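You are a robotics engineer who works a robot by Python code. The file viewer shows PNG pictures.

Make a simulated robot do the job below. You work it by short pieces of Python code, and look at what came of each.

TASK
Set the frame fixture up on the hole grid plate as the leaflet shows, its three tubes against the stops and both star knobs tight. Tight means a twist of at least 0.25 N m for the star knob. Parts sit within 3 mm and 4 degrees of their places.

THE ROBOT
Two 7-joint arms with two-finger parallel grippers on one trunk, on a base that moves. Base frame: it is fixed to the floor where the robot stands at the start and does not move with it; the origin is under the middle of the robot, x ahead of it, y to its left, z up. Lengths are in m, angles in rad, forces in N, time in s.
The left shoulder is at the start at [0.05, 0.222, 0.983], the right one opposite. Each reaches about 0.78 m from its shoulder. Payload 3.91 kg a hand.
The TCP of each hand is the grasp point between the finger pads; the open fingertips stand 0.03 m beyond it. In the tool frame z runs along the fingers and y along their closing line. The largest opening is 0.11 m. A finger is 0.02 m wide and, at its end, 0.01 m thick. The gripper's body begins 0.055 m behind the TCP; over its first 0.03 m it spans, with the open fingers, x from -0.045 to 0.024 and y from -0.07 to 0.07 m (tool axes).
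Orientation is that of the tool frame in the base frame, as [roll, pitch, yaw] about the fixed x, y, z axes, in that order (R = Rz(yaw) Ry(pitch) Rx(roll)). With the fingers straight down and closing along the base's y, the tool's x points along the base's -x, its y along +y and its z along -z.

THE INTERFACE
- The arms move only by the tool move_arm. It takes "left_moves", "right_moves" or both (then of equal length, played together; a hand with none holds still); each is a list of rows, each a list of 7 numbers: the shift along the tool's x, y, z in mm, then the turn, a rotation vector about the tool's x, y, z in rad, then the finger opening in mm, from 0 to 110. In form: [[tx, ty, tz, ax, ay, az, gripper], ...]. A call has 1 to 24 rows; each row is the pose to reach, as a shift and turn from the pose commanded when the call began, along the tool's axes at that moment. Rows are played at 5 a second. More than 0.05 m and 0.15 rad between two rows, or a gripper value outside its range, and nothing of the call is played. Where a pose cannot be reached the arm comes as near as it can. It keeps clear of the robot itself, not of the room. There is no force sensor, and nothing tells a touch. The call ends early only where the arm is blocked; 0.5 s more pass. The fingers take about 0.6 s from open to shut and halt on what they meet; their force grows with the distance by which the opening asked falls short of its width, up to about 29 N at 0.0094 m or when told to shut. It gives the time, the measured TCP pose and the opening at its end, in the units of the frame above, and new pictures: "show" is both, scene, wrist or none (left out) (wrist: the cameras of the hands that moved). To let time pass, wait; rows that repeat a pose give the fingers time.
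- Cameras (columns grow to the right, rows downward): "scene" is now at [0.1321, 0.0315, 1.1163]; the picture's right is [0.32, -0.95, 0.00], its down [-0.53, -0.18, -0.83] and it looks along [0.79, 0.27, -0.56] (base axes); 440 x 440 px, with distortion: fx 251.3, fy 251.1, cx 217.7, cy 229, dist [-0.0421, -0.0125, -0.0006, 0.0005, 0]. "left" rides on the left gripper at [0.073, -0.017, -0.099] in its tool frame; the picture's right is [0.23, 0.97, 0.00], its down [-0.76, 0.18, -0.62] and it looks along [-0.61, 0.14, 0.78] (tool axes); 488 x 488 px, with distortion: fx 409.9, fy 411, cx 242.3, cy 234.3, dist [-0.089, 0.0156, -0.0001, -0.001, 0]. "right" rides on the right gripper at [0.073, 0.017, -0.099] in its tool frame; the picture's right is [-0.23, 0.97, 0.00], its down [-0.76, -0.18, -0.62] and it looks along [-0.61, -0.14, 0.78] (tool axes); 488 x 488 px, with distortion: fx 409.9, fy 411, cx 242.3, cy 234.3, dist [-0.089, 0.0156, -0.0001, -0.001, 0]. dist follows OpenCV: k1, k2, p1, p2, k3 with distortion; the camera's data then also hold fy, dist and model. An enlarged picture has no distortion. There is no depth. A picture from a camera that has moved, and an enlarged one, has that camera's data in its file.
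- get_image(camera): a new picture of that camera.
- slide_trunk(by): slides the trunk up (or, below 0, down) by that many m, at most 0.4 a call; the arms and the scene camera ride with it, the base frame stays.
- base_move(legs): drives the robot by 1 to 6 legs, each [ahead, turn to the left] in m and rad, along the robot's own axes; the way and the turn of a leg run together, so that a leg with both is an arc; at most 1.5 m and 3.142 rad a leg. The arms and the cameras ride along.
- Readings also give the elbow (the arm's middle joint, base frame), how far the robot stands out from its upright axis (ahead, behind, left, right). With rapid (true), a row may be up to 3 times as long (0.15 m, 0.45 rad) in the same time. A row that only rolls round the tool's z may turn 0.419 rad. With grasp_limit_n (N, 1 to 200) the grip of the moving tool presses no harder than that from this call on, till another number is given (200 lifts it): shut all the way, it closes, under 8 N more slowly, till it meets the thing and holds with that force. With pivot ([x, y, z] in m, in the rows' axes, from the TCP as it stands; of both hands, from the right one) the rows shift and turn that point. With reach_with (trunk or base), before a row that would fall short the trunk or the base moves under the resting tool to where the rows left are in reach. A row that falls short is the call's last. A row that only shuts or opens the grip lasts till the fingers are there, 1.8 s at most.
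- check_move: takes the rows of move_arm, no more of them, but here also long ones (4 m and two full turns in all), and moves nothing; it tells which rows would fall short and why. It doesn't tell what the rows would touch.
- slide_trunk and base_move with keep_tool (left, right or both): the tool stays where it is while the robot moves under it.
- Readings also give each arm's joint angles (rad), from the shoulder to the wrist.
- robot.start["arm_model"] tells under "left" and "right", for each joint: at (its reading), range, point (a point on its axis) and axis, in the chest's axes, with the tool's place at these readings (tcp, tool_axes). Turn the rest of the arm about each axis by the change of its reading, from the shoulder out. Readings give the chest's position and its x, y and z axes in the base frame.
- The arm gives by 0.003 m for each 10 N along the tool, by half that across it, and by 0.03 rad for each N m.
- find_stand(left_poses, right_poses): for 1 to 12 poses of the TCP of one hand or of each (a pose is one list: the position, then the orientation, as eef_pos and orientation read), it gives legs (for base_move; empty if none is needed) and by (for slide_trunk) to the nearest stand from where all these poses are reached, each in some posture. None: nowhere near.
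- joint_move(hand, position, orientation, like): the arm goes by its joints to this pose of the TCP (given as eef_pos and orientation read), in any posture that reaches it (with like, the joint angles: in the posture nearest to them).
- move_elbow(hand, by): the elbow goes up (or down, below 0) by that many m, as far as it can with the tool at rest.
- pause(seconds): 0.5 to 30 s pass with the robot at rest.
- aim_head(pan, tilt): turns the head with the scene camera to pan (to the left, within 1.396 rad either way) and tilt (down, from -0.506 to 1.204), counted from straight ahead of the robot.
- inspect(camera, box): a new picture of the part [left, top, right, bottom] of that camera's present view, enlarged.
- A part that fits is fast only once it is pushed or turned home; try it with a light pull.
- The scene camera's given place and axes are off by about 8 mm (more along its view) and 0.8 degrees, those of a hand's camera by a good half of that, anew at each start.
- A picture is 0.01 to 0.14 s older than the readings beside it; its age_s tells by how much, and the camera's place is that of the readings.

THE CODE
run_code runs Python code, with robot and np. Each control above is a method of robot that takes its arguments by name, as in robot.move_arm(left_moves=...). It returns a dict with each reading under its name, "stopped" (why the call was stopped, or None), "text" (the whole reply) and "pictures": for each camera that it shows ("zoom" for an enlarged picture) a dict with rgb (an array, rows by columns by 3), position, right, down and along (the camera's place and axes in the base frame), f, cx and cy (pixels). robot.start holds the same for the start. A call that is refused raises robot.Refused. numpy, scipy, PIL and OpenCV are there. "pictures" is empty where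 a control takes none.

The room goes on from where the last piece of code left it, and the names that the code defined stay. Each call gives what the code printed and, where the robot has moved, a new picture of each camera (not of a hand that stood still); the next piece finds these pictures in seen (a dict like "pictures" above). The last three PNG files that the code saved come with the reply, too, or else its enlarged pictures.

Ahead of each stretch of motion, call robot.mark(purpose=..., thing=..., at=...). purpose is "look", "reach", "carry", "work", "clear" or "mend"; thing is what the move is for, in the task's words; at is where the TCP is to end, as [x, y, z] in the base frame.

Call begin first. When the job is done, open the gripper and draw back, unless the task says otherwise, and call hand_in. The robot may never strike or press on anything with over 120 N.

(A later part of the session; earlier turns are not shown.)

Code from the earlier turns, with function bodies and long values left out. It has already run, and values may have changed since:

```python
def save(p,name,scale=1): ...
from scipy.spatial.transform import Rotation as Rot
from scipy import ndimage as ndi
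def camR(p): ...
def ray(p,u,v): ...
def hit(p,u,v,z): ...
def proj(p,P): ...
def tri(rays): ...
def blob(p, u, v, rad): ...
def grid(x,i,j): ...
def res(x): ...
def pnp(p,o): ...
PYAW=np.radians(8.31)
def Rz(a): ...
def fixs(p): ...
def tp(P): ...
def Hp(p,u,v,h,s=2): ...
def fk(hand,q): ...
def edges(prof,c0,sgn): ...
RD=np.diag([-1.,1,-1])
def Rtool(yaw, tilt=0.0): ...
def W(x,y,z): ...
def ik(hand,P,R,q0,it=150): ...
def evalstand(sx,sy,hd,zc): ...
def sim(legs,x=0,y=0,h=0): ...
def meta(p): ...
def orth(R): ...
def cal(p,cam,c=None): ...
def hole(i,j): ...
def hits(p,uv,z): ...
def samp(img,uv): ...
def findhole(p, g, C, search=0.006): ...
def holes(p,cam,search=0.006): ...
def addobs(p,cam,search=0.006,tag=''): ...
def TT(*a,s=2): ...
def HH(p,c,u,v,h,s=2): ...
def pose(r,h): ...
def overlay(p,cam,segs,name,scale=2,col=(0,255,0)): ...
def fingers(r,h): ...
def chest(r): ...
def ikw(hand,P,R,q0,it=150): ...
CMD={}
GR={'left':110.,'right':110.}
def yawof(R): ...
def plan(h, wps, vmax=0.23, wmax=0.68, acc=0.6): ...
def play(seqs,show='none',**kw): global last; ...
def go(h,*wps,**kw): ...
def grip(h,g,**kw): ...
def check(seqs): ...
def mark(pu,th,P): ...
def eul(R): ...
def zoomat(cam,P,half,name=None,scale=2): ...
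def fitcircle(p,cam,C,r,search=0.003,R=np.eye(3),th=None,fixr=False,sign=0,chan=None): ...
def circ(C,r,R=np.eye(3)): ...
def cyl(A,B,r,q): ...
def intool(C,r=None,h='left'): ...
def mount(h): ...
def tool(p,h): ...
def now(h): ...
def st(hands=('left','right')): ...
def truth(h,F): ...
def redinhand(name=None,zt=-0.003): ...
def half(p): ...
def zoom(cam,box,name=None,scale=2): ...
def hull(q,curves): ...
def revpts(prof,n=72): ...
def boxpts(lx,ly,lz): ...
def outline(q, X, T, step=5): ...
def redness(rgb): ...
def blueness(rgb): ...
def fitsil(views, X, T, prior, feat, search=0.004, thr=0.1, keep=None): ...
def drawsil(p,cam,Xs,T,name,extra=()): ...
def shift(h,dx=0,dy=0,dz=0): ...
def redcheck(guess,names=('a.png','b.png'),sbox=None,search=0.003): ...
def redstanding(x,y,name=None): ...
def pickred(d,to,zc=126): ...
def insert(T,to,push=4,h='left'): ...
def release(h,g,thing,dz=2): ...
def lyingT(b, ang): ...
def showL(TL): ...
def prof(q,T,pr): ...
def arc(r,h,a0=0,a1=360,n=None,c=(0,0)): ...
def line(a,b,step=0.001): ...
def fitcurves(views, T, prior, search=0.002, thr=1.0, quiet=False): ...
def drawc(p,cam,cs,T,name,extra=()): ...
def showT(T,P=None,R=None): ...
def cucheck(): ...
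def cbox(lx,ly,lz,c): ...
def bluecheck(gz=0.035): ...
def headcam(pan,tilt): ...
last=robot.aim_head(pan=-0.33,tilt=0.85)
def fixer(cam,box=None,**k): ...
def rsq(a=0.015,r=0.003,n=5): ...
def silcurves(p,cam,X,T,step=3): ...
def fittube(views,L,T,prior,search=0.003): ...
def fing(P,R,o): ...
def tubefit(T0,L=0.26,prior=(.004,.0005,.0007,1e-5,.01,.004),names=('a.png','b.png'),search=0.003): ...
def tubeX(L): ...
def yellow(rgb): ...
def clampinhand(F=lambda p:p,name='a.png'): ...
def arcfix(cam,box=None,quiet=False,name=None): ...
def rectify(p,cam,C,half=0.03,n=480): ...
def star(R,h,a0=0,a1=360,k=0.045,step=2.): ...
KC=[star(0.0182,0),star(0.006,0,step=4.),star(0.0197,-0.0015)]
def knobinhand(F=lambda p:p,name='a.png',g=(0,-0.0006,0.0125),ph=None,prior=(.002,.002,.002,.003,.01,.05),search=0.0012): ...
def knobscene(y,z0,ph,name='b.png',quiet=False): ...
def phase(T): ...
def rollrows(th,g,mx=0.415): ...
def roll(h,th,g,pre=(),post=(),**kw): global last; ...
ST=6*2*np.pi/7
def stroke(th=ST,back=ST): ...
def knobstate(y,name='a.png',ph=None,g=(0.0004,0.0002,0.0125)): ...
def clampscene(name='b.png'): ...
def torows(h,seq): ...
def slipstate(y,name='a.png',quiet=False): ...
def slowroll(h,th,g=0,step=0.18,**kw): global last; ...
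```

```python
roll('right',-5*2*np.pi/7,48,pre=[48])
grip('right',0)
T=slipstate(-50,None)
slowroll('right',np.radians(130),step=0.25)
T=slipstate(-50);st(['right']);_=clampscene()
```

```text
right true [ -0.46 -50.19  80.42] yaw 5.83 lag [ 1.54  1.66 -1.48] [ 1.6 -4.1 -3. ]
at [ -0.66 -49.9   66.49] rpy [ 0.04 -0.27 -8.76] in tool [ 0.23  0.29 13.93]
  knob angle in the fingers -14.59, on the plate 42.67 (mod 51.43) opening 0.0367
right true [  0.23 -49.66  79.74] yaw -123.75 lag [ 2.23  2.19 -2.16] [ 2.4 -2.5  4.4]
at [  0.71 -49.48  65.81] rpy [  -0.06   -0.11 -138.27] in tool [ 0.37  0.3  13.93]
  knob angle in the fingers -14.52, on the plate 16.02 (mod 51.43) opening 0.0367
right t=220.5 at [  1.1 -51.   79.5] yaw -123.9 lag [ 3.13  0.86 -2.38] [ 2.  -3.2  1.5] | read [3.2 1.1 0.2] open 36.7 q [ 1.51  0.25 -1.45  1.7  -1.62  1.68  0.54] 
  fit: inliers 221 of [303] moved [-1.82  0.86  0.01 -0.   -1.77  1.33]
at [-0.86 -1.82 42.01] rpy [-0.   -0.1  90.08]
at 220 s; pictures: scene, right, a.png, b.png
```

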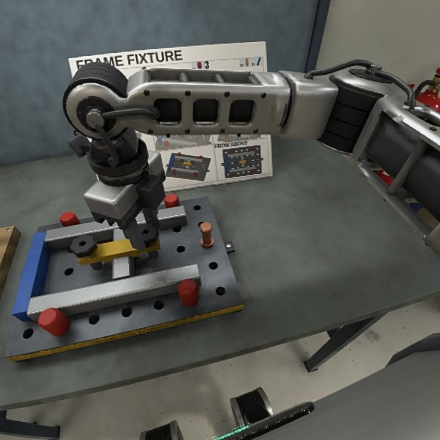

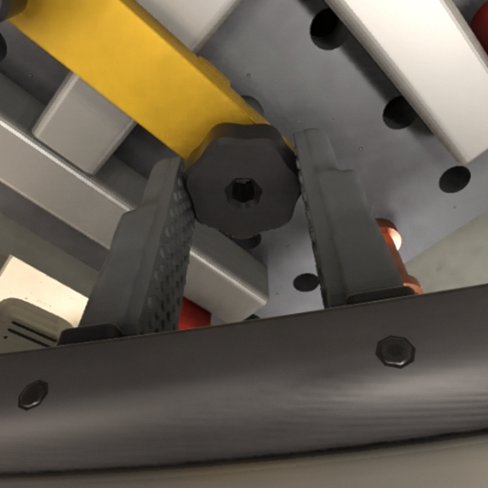

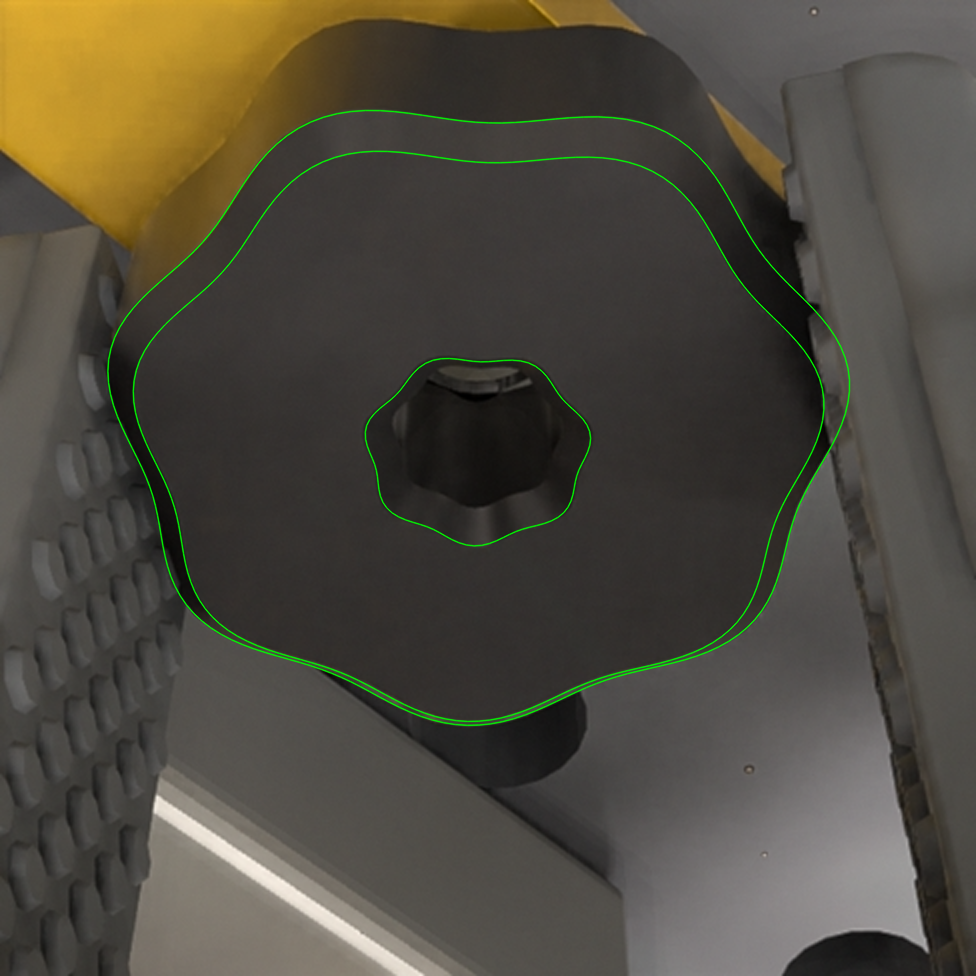

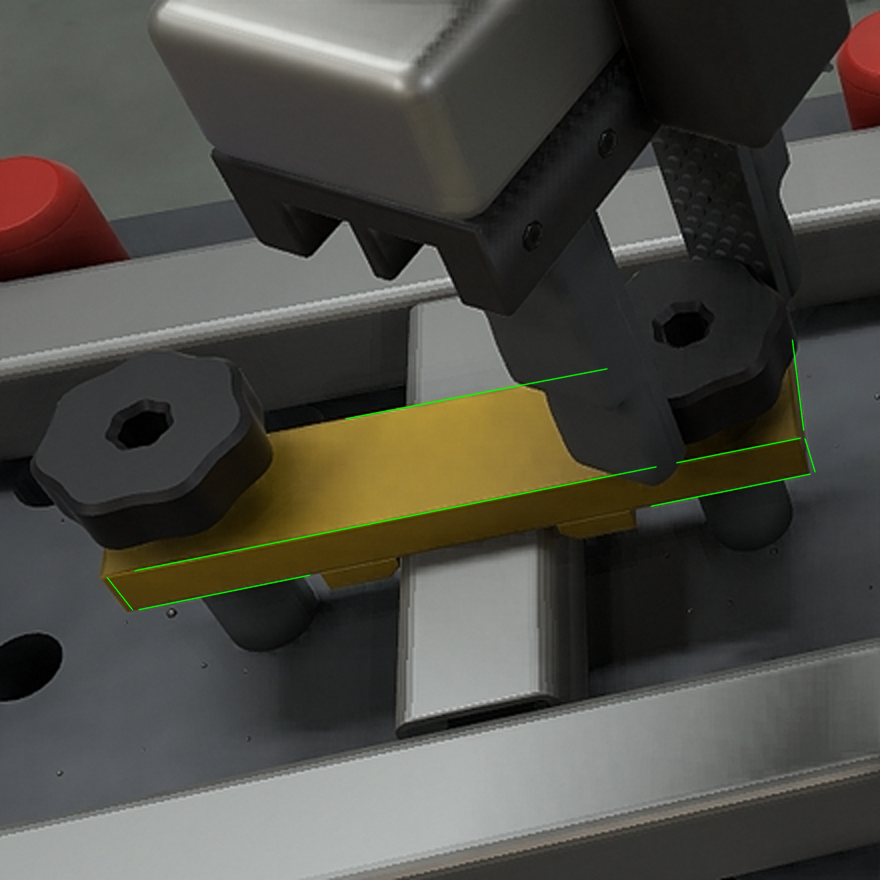

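```python
slowroll('right',np.radians(40),step=0.14)
T=slipstate(-50);st(['right']);_=clampscene()
```

```text
right true [  0.23 -49.9   79.74] yaw -163.92 lag [ 2.23  1.95 -2.16] [ 2.8 -3.9  1.5]
at [  0.78 -49.99  65.79] rpy [  -0.13    0.3  -178.25] in tool [ 0.44  0.27 13.96]
  knob angle in the fingers -14.33, on the plate 27.46 (mod 51.43) opening 0.0367
right t=221.8 at [ -0.2 -51.3  79.9] yaw -164.0 lag [ 1.81  0.54 -2.04] [ 0.6 -3.1  0.3] | read [ 2.4  2.  -0.9] open 36.7 q [ 1.5   0.25 -1.44  1.7  -1.63  1.69  1.24] 
  fit: inliers 248 of [303] moved [-0.76  0.86 -0.   -0.    0.33 -0.05]
at [-0.86 -0.76 42.  ] rpy [-0.    0.02 90.  ]
at 222 s; pictures: scene, right, a.png, b.png
```

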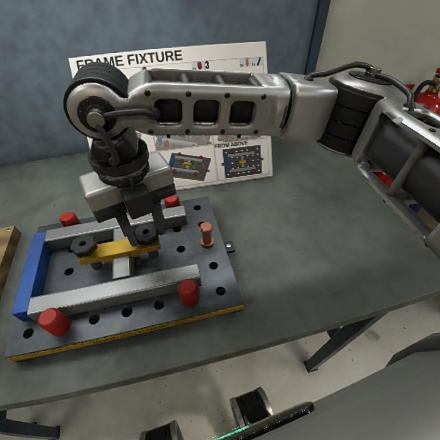

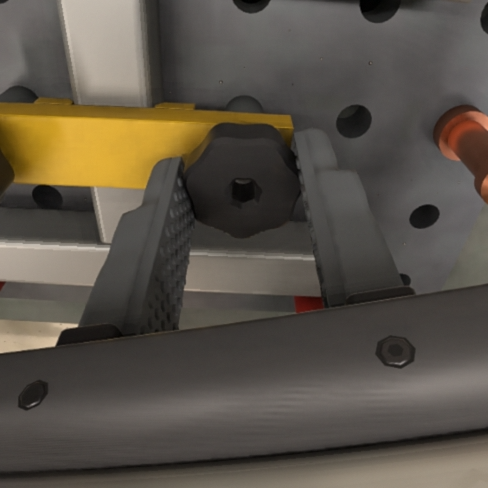

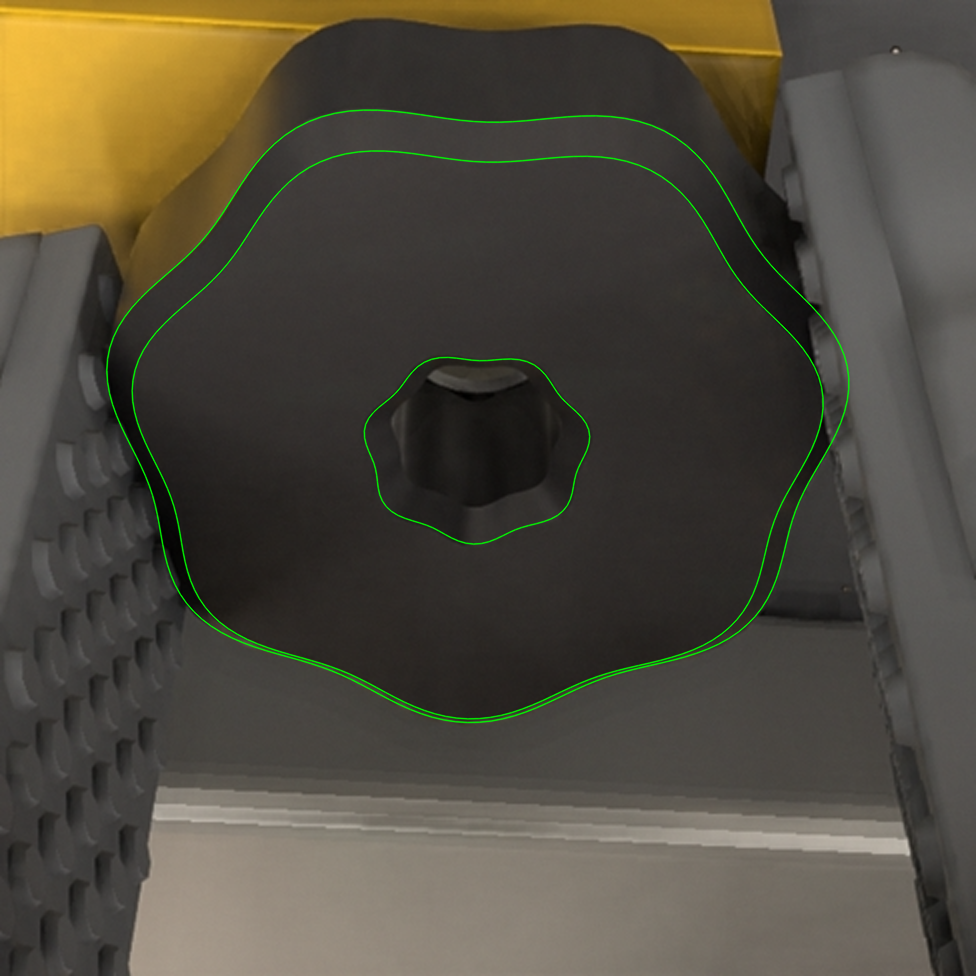

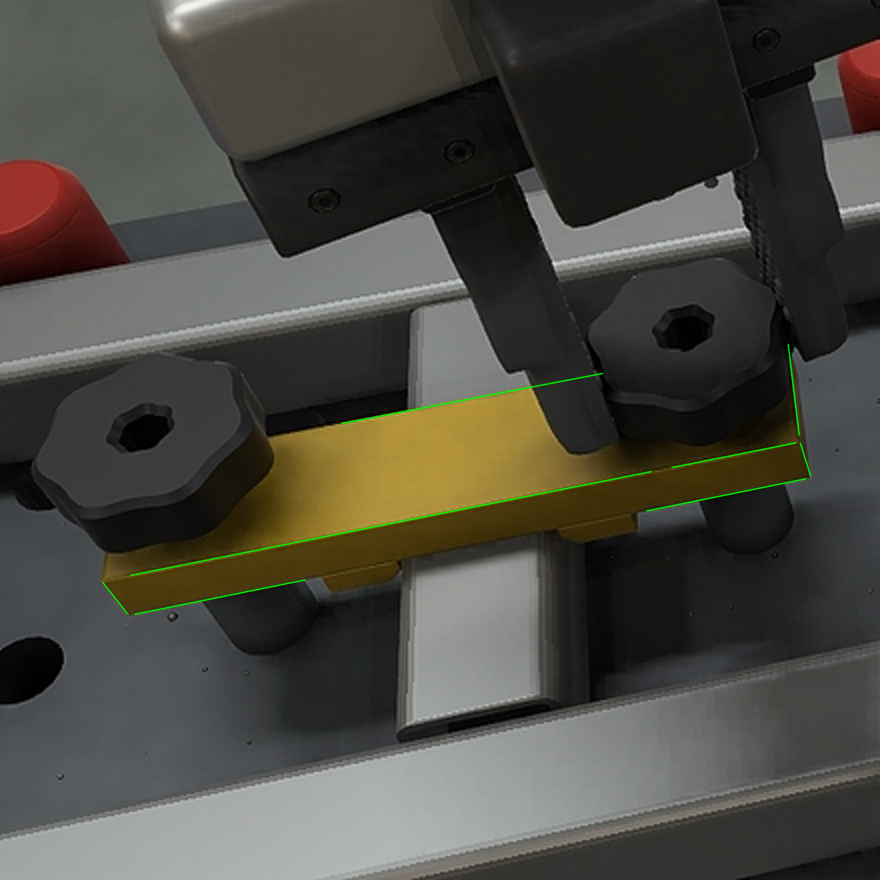

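```python
import inspect as _i
st(['right'])
```

```text
right t=221.8 at [ -0.2 -51.3  79.9] yaw -164.0 lag [ 1.81  0.54 -2.04] [ 0.6 -3.1  0.3] | read [ 2.4  2.  -0.9] open 36.7 q [ 1.5   0.25 -1.44  1.7  -1.63  1.69  1.24]
at 222 s; pictures: none, as the robot has not moved
```

```python
mark('work','right star knob',CMD['right'][0])
slowroll('right',np.radians(88),step=0.2)
st(['right']);T=slipstate(-50);Tc=clampscene()
```

```text
right t=223.7 at [  1.  -53.7  79.5] yaw 108.4 lag [ 3.   -1.86 -2.42] [ 2.7 -3.3  7. ] | read [ 2.7  0.1 -1. ] open 36.7 q [ 1.48  0.25 -1.42  1.7  -1.65  1.71  2.76] 
right true [  0.05 -50.12  79.68] yaw 108.52 lag [ 2.05  1.73 -2.22] [ 2.2 -3.4  9.1]
at [  0.09 -50.74  65.75] rpy [-0.16 -0.27 95.41] in tool [ 0.61  0.22 13.93]
  knob angle in the fingers -13.11, on the plate 43.98 (mod 51.43) opening 0.0367
  fit: inliers 229 of [303] moved [-0.85  0.82  0.   -0.   -3.49  0.91]
at [-0.82 -0.85 42.  ] rpy [-0.   -0.2  90.05]
at 224 s; pictures: scene, right, a.png, b.png
```

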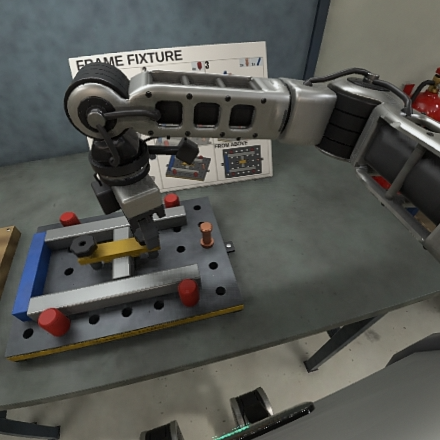

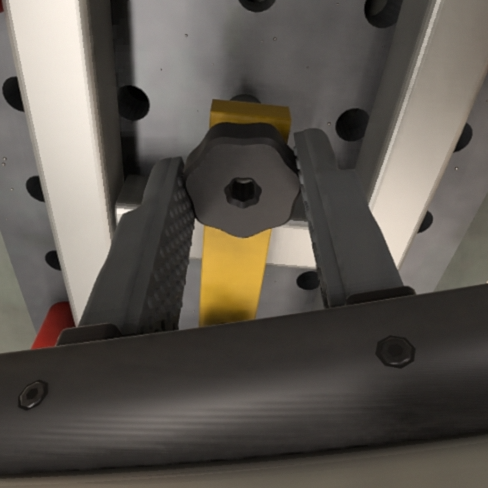

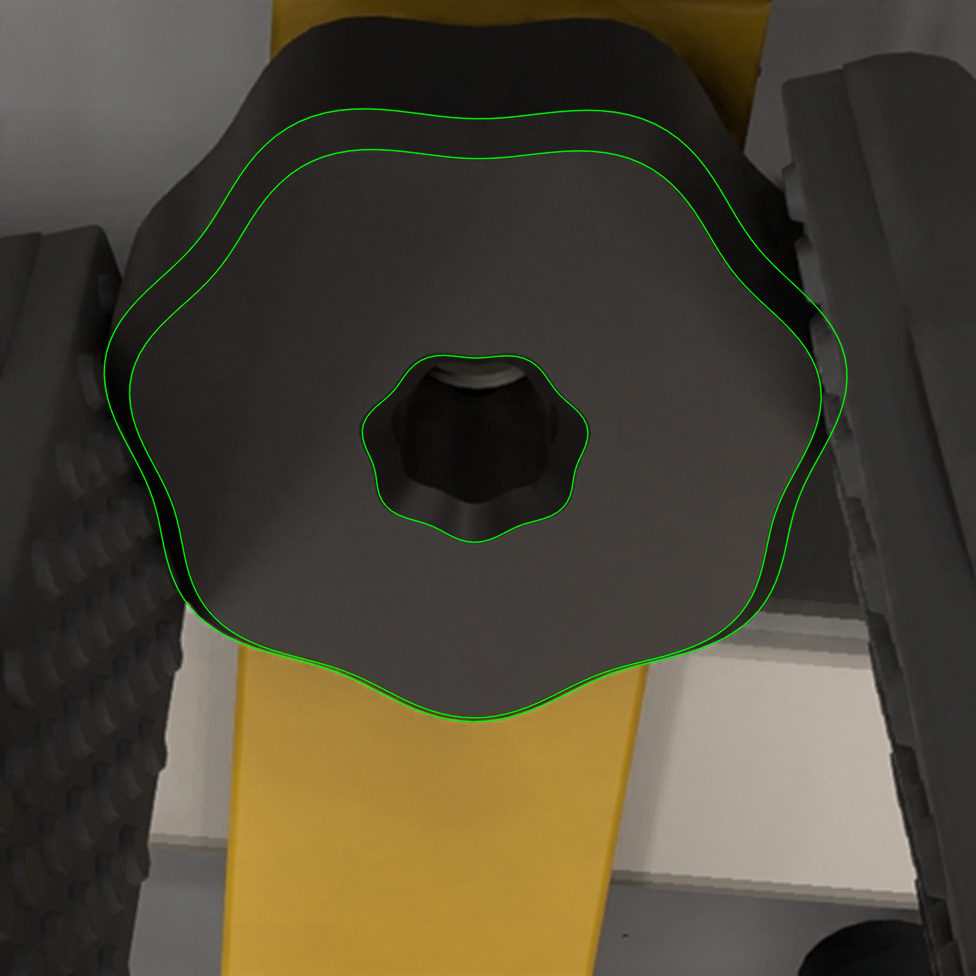

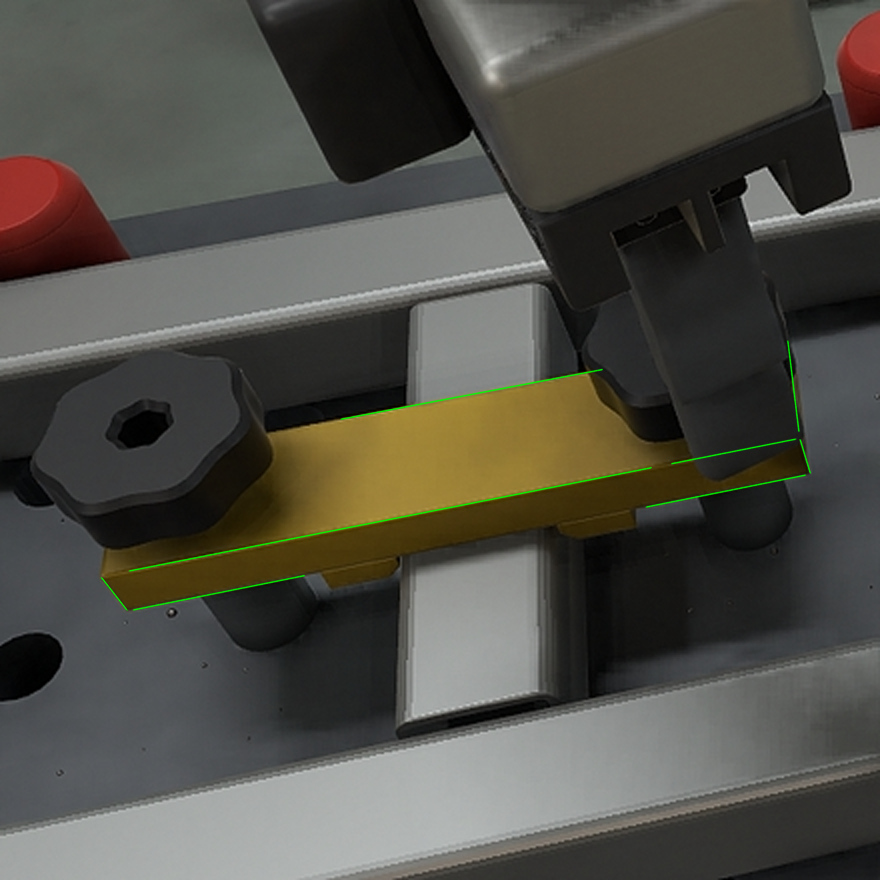

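```python
mark('work','right star knob',CMD['right'][0])
slowroll('right',np.radians(9),step=0.1)
st(['right']);T=slipstate(-50);Tc=clampscene()
```

```text
right t=224.4 at [  0.2 -52.6  80.4] yaw 99.8 lag [ 2.22 -0.72 -1.54] [ 3.3 -3.5 13.1] | read [ 2.6 -0.  -1. ] open 36.7 q [ 1.47  0.25 -1.41  1.7  -1.66  1.71  2.92] 
right true [  0.08 -50.14  79.72] yaw 99.76 lag [ 2.08  1.71 -2.18] [ 2.8 -4.4 13.3]
at [  0.01 -50.7   65.75] rpy [-0.17 -0.24 87.01] in tool [ 0.57  0.23 13.96]
  knob angle in the fingers -12.75, on the plate 35.59 (mod 51.43) opening 0.0367
  fit: inliers 239 of [303] moved [-0.86  0.74 -0.01 -0.   -3.66 -0.14]
at [-0.74 -0.86 41.99] rpy [ 0.   -0.21 89.99]
at 224 s; pictures: scene, right, a.png, b.png
```

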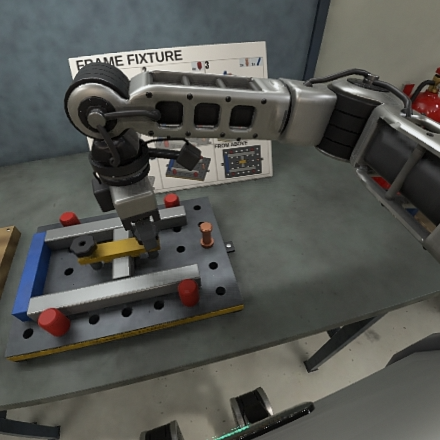

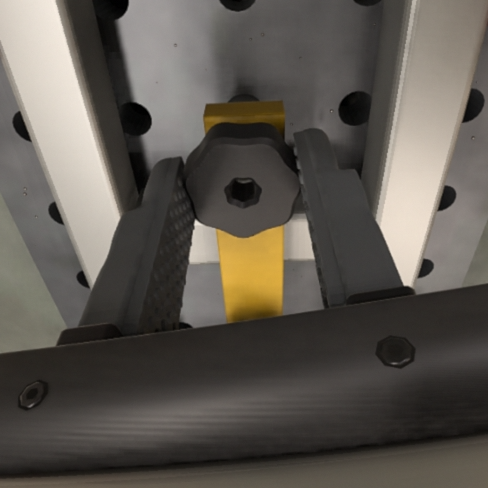

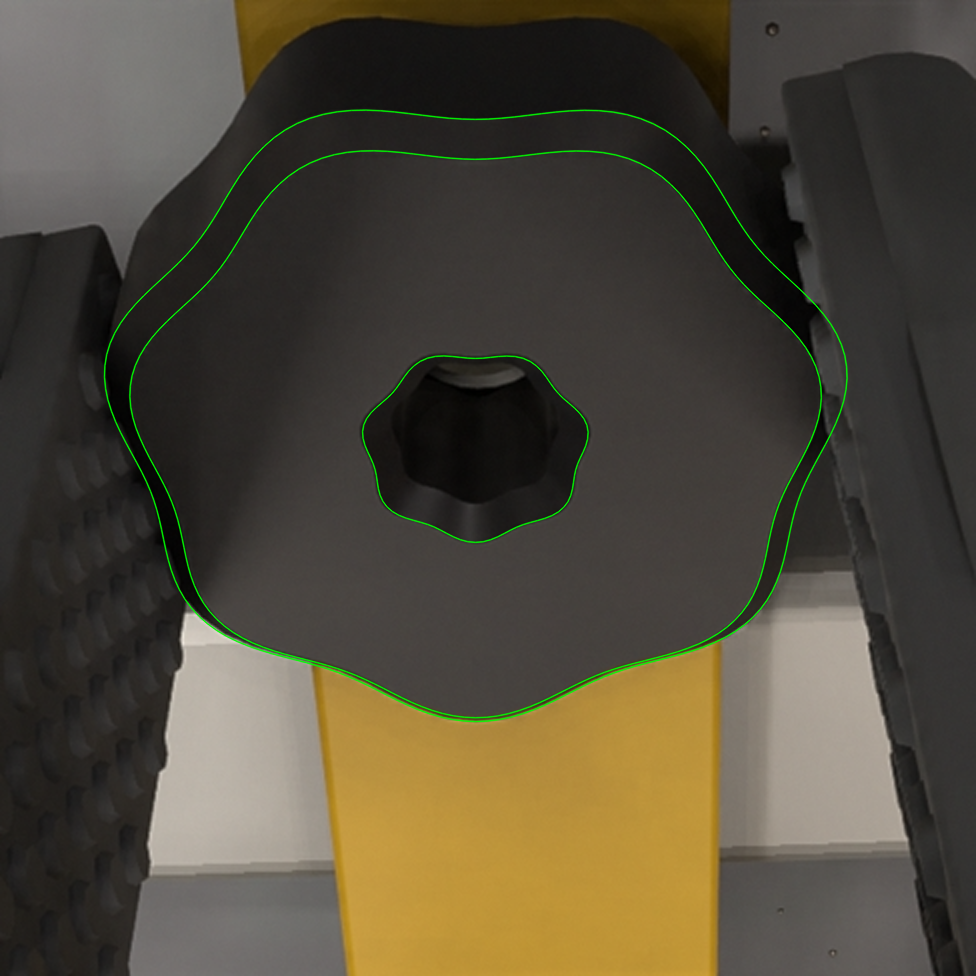

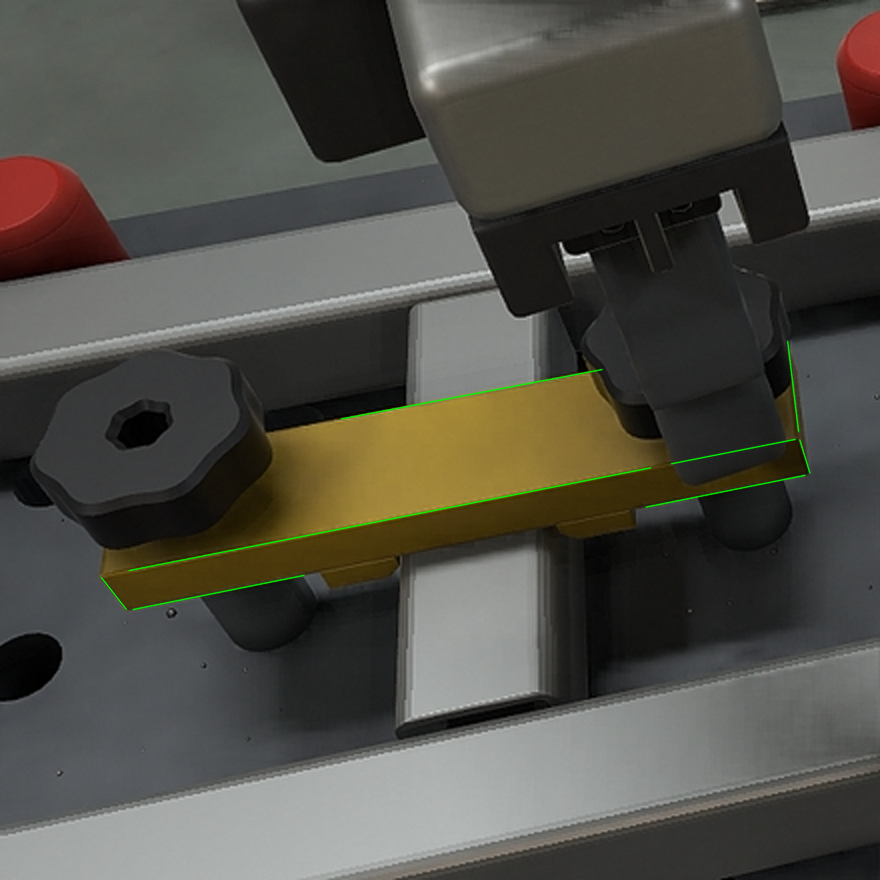

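```python
mark('work','right star knob',CMD['right'][0])
roll('right',-2*np.pi/7,48,pre=[48]);grip('right',0)
st(['right']);T=slipstate(-50,name=None)
slowroll('right',np.radians(18),step=0.11)
st(['right']);T=slipstate(-50);Tc=clampscene()
```

```text
right t=226.6 at [  0.1 -51.9  81.5] yaw 150.4 lag [ 2.13 -0.04 -0.4 ] [ 3.8 -3.5 -0.5] | read [1.1 1.1 0.3] open 36.6 q [ 1.49  0.25 -1.43  1.7  -1.64  1.7   2.04] 
right true [ -1.51 -49.12  80.74] yaw 150.38 lag [ 0.49  2.73 -1.16] [ 4.3 -2.7 -0.8]
at [ -1.19 -49.57  66.54] rpy [ -0.3   -0.31 138.48] in tool [ 0.49  0.31 14.2 ]
  knob angle in the fingers -11.91, on the plate 35.62 (mod 51.43) opening 0.0366
right t=227.6 at [ -1.  -50.7  80.7] yaw 133.5 lag [ 1.01  1.14 -1.16] [ 4.6 -4.2 18.2] | read [0.9 1.6 0.3] open 36.6 q [ 1.48  0.25 -1.42  1.7  -1.64  1.7   2.33] 
right true [ -1.56 -48.5   80.6 ] yaw 133.60 lag [ 0.44  3.35 -1.3 ] [ 4.4 -5.5 20.5]
at [ -1.27 -48.8   65.34] rpy [ -0.37  -0.09 121.43] in tool [ 0.41  0.11 15.26]
  knob angle in the fingers -12.18, on the plate 18.57 (mod 51.43) opening 0.0366
  fit: inliers 243 of [303] moved [-0.82  0.64 -0.06 -0.   -5.02 -0.83]
at [-0.64 -0.82 41.94] rpy [ 0.   -0.29 89.95]
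at 228 s; pictures: scene, right, a.png, b.png
```

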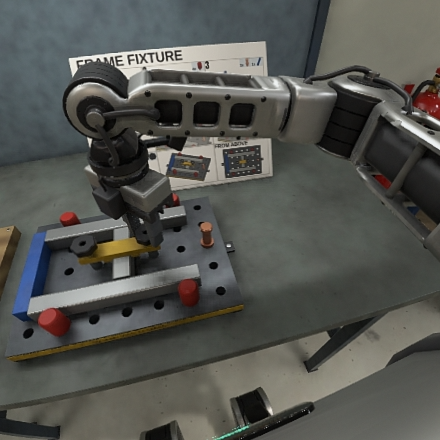

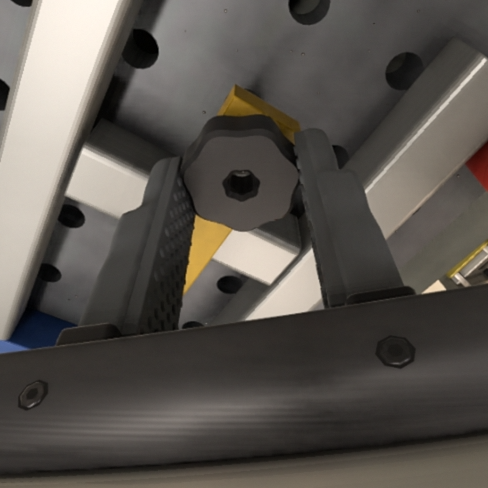

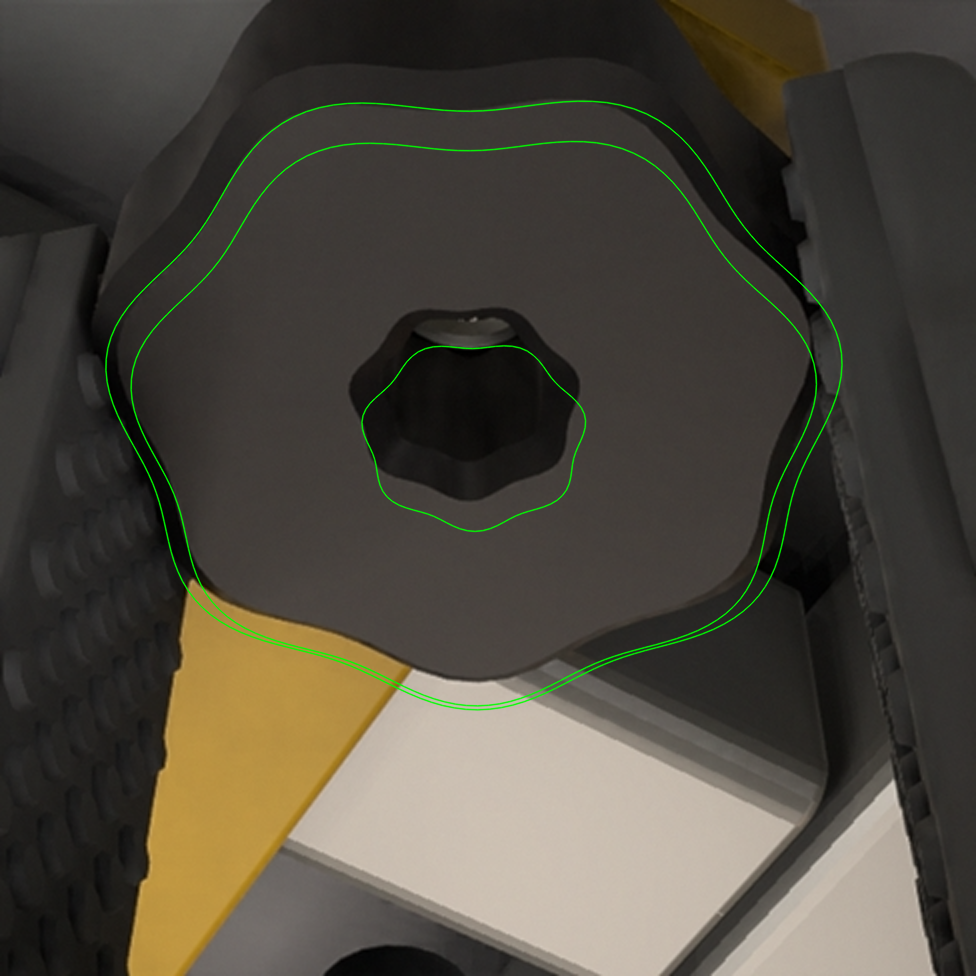

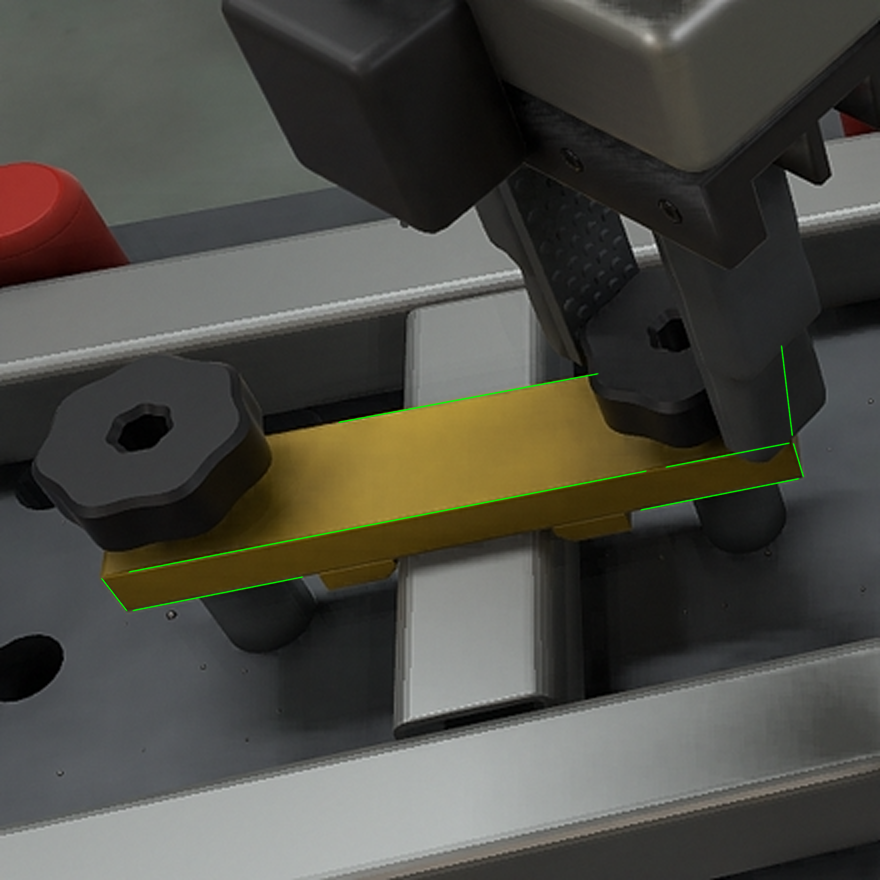

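```python
P0,R0=CMD['right'];y0=yawof(R0);print(y0,tp(P0)*1000)
tot=(64.6+360)-y0;print(tot)
Rr=lambda a: R0@Rz(-np.radians(a))
PL=W(-1.4,48.65,81.5)
wps=[dict(P=P0+[0,0,0.033],R=Rr(tot*0.25),g=52,b=0.012),dict(P=W(-1.7,-1.5,118),R=Rr(tot*0.52),g=52,b=0.02),dict(P=W(-1.4,48.65,114),R=Rr(tot*0.8),g=52,b=0.012),dict(P=PL,R=Rr(tot),g=52)]
GR['right']=52
seq=[(P0,R0,52)]+plan('right',wps,wmax=1.9)
GR['right']=0
prev=(P0,R0)
for P,R,g in seq:
    print((tp(P)*1000).round(1),'%.1f'%yawof(R),'%.3f'%np.linalg.norm(Rot.from_matrix(R@prev[1].T).as_rotvec()),g);prev=(P,R)
rows=torows('right',seq)
print(robot.check_move(right_moves=rows)['text'])
```

```text
132.4285714285715 [ -2.   -51.85  81.9 ]
292.1714285714285
[  -0.6 -100.5    0.4] 132.4 0.000 52
[  -0.6 -100.5    4.6] 141.8 0.164 52
[  -0.6 -100.5   13.5] 161.5 0.344 52
[  -0.6 -100.4   23.3] -176.8 0.378 52
[ -0.6 -98.3  32.1] -155.2 0.378 52
[ -0.9 -74.1  55.9] -133.5 0.378 52
[ -1.2 -47.   79.1] -111.9 0.378 52
[ -1.5 -19.8 102.4] -90.2 0.378 52
[ -1.6   3.6 115.4] -68.6 0.378 52
[ -1.6  16.1 116.5] -46.9 0.378 52
[ -1.5  29.4 115.5] -25.2 0.378 52
[ -1.4  41.6 113.8] -3.6 0.378 52
[-1.1 38.8 90.8] 18.0 0.378 52
[-0.6 20.8 48.7] 39.6 0.376 52
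[-0.2  5.8 13.7] 57.6 0.314 52
[0. 0. 0.] 64.6 0.122 52
every row is in reach
at 228 s; pictures: scene
```

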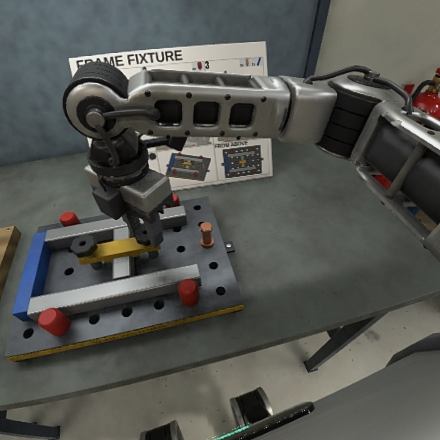

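```python
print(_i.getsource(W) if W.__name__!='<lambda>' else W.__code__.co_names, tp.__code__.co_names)
PL=PL-Rz(PYAW)@np.array([-1.4,48.65,81.5])/1000
print(PL,tp(P0)*1000)
PKL=W(-1.4,48.65,81.5)
wps=[dict(P=P0+[0,0,0.033],R=Rr(tot*0.25),g=52,b=0.012),dict(P=W(-1.7,-1.5,118),R=Rr(tot*0.52),g=52,b=0.02),dict(P=W(-1.4,48.65,114),R=Rr(tot*0.78),g=52,b=0.012),dict(P=PKL,R=Rr(tot),g=52)]
GR['right']=52
seq=[(P0,R0,52)]+plan('right',wps,wmax=1.9)
GR['right']=0
prev=(P0,R0)
for P,R,g in seq:
    print((tp(P)*1000).round(1),'%.1f'%yawof(R),'%.3f'%np.linalg.norm(Rot.from_matrix(R@prev[1].T).as_rotvec()),g);prev=(P,R)
rows=torows('right',seq);print(np.round(rows,2))
print(robot.check_move(right_moves=rows)['text'])
```

```text
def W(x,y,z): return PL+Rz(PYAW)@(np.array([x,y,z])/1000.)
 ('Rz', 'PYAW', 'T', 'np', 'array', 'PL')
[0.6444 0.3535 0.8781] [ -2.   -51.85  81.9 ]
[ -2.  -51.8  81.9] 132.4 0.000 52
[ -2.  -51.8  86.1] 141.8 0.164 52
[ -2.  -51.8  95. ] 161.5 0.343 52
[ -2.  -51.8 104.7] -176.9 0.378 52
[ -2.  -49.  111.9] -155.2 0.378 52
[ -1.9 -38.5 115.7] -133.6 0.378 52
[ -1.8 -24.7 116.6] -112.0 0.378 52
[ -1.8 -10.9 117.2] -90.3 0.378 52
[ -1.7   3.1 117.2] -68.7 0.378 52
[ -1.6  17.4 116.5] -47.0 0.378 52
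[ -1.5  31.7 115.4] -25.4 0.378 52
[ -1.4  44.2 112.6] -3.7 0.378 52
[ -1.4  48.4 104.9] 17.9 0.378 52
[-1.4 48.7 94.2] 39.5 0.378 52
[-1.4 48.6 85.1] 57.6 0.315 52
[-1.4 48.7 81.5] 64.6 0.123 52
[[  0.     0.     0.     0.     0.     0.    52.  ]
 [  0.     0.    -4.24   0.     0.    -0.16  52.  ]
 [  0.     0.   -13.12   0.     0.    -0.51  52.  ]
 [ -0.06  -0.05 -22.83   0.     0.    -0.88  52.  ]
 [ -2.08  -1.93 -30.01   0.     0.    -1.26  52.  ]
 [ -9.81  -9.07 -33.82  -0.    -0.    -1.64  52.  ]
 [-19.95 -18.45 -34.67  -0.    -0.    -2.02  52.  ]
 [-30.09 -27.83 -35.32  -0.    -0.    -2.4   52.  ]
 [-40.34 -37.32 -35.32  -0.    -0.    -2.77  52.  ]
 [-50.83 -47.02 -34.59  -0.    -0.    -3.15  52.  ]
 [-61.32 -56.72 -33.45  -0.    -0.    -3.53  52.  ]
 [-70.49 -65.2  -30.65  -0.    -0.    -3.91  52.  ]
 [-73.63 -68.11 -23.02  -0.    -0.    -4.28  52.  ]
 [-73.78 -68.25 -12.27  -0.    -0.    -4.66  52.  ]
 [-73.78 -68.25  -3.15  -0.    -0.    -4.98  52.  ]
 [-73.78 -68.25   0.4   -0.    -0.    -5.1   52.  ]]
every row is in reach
at 228 s; pictures: scene
```

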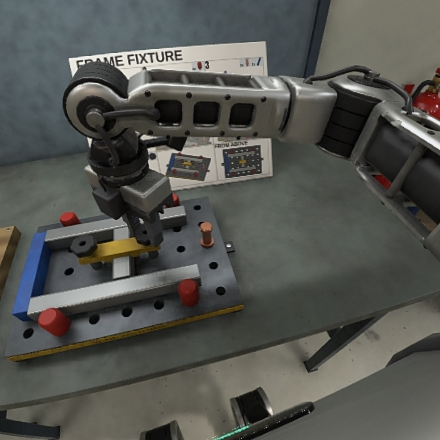

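```python
mark('reach','left star knob',PKL)
play({'right':[(P,R,54) for P,R,g in seq]},rapid=True)
st(['right']);T=knobstate(50)
```

```text
right t=231.4 at [-0.2 46.7 79.7] yaw 64.6 lag [ 1.2  -1.97 -1.82] [-4.1  1.6 -0.7] | read [ 1.5 -0.6 -1.3] open 53.3 q [ 1.55 -0.09 -1.49  1.32 -1.61  1.65 -2.78] 
right true [ 0.53 49.67 79.48] yaw 64.57 lag [ 1.93  1.02 -2.02] [-2.6  1.4 -0.6]
  fit: inliers 433 of [453] moved [-0.37  0.45 -0.34 -0.24 -6.06  0.19]
at [-0.42 49.35 66.65] rpy [-0.04 -0.18 51.72] in tool [ 0.66  0.72 12.84]
at 231 s; pictures: scene, right, a.png
```

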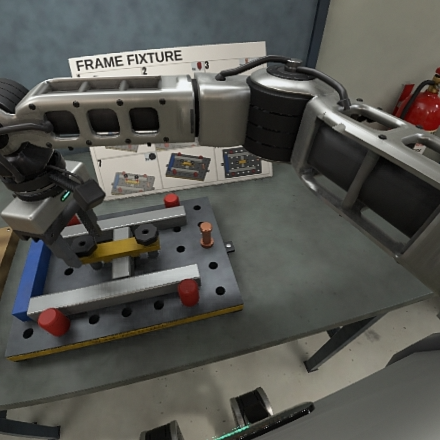

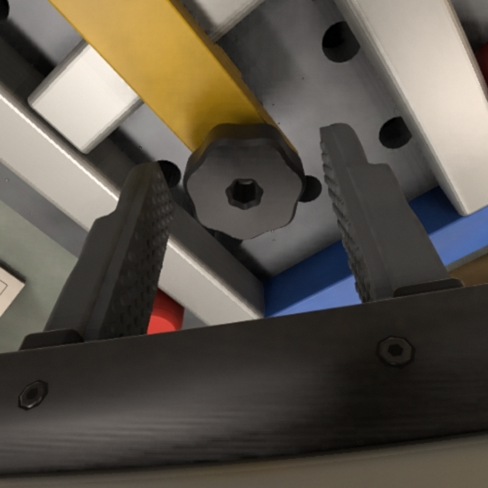

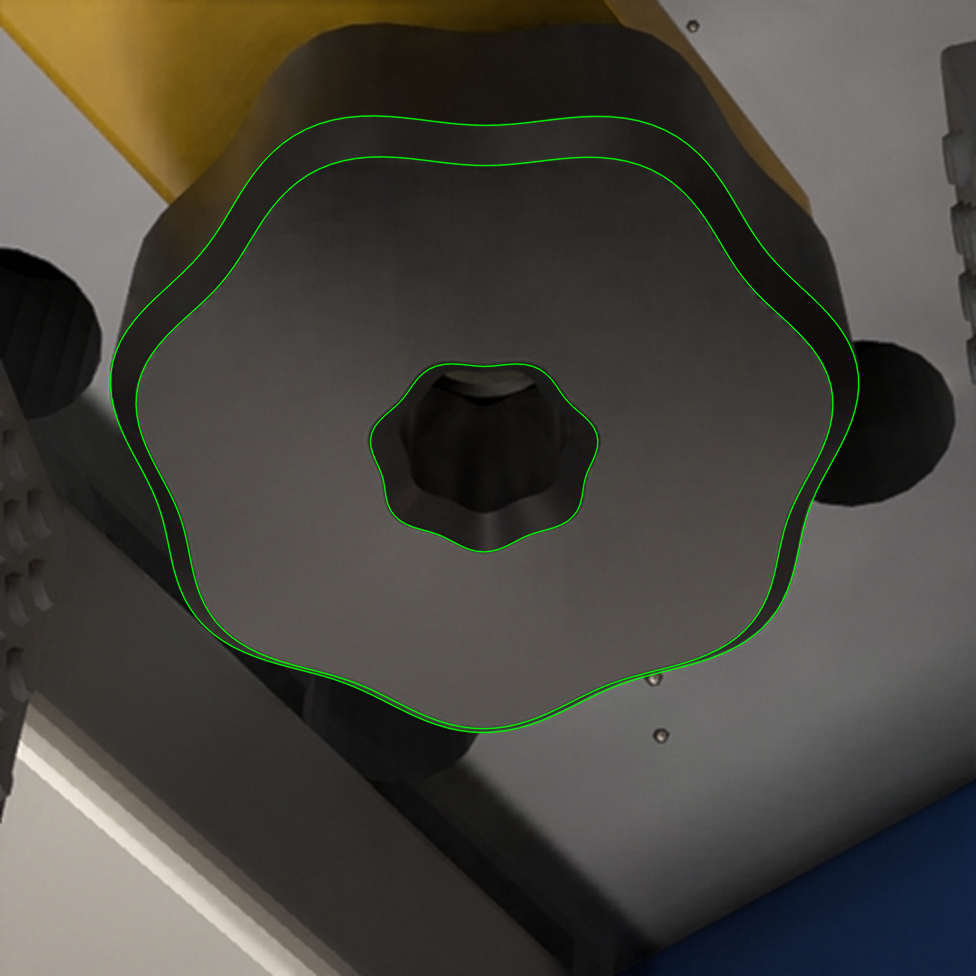

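```python
mark('work','left star knob',PKL)
grip('right',0);print(last['right_opening']);assert 0.035<last['right_opening']<0.040
slowroll('right',np.radians(200),step=0.36)
st(['right']);T=slipstate(50);Tc=clampscene()
```

```text
0.0367
right t=234.8 at [ 1.2 49.  79.3] yaw -135.9 lag [ 2.62  0.3  -2.2 ] [-2.9 -1.6 -8.7] | read [ 1.9  1.3 -2.1] open 36.7 q [ 1.49 -0.09 -1.43  1.33 -1.69  1.69  0.72] 
right true [-0.19 50.15 78.66] yaw -135.84 lag [ 1.21  1.5  -2.84] [-1.2 -1.5 -7.7]
at [ 0.5  50.39 65.9 ] rpy [   0.08    0.17 -148.67] in tool [ 0.66  0.29 12.76]
  knob angle in the fingers -12.83, on the plate 5.62 (mod 51.43) opening 0.0367
  fit: inliers 241 of [303] moved [-1.06  0.69  0.11 -0.   -8.46  2.02]
at [-0.69 -1.06 42.11] rpy [-0.   -0.48 90.12]
at 235 s; pictures: scene, right, a.png, b.png
```

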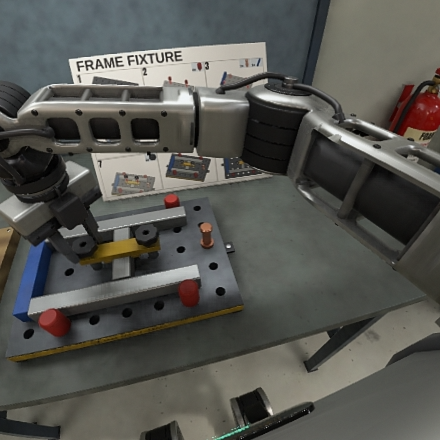

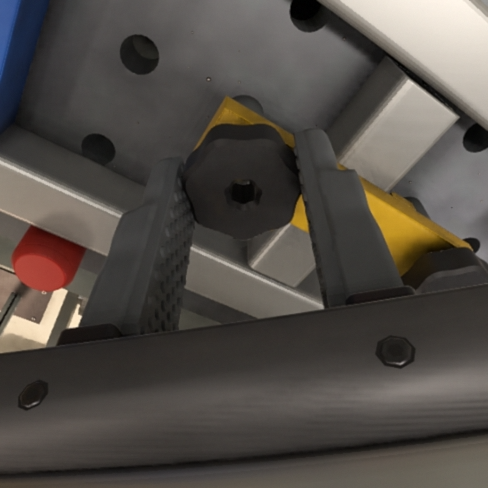

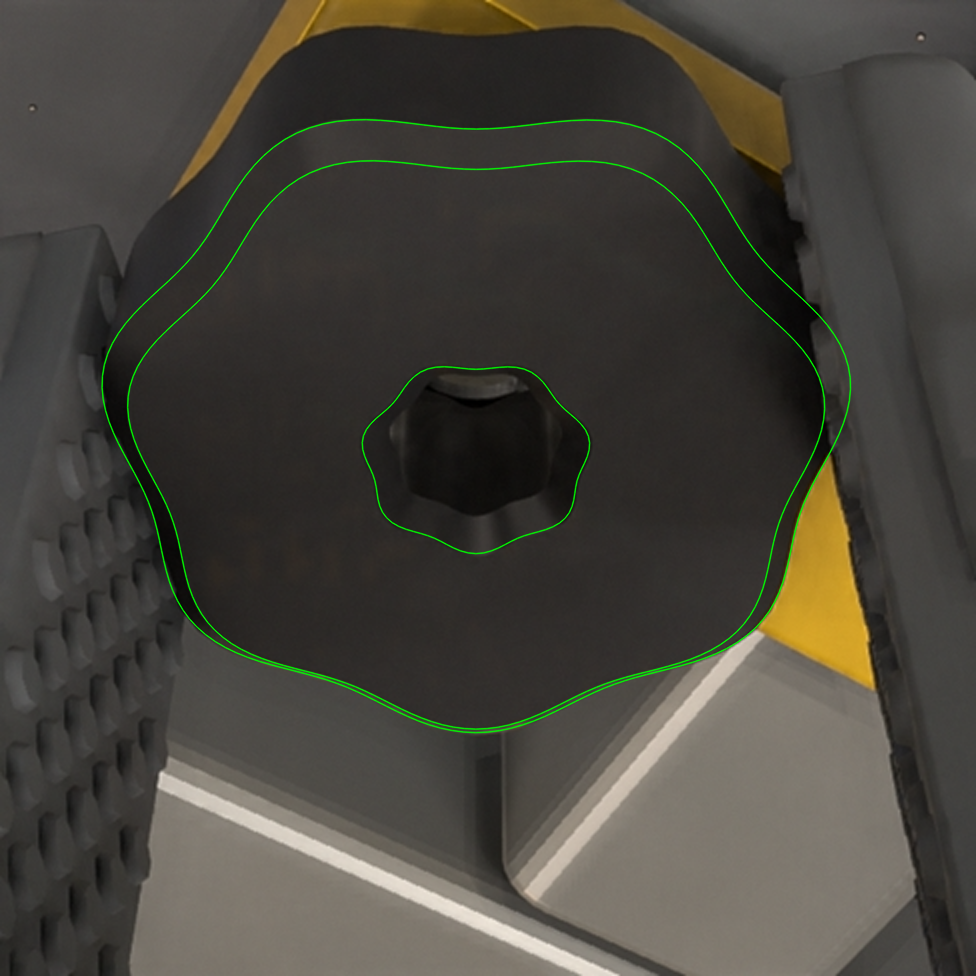

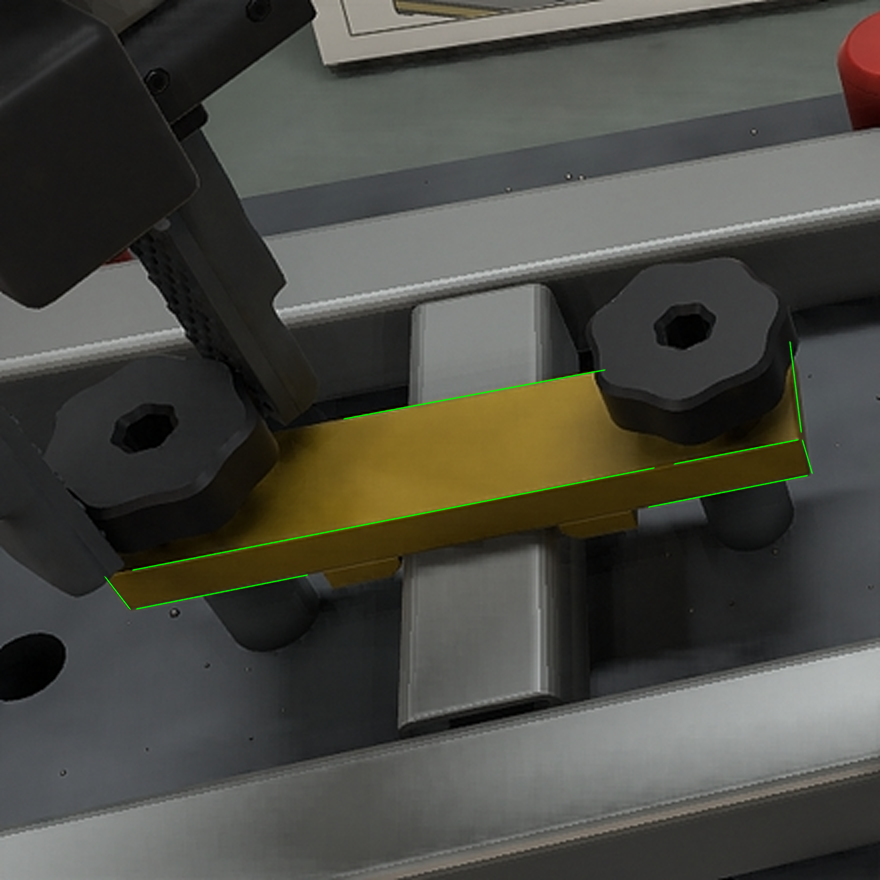

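```python
mark('work','left star knob',PKL)
slowroll('right',np.radians(100),step=0.2)
st(['right']);T=slipstate(50);Tc=clampscene()
```

```text
right t=237.0 at [-0.5 47.6 78.3] yaw 125.0 lag [ 0.93 -1.   -3.2 ] [-1.4  0.1  6.4] | read [ 1.4 -0.5 -1.4] open 36.7 q [ 1.43 -0.1  -1.36  1.33 -1.76  1.75  2.44] 
right true [ 0.08 50.06 78.3 ] yaw 124.99 lag [ 1.48  1.41 -3.2 ] [-0.7 -0.1  6.7]
at [ 0.26 49.31 65.67] rpy [  0.    -0.19 112.16] in tool [ 0.71  0.27 12.63]
  knob angle in the fingers -12.83, on the plate 9.30 (mod 51.43) opening 0.0367
  fit: inliers 240 of [303] moved [-1.82  0.69  0.06 -0.   -7.21  1.31]
at [-0.69 -1.82 42.06] rpy [-0.   -0.41 90.07]
at 237 s; pictures: scene, right, a.png, b.png
```

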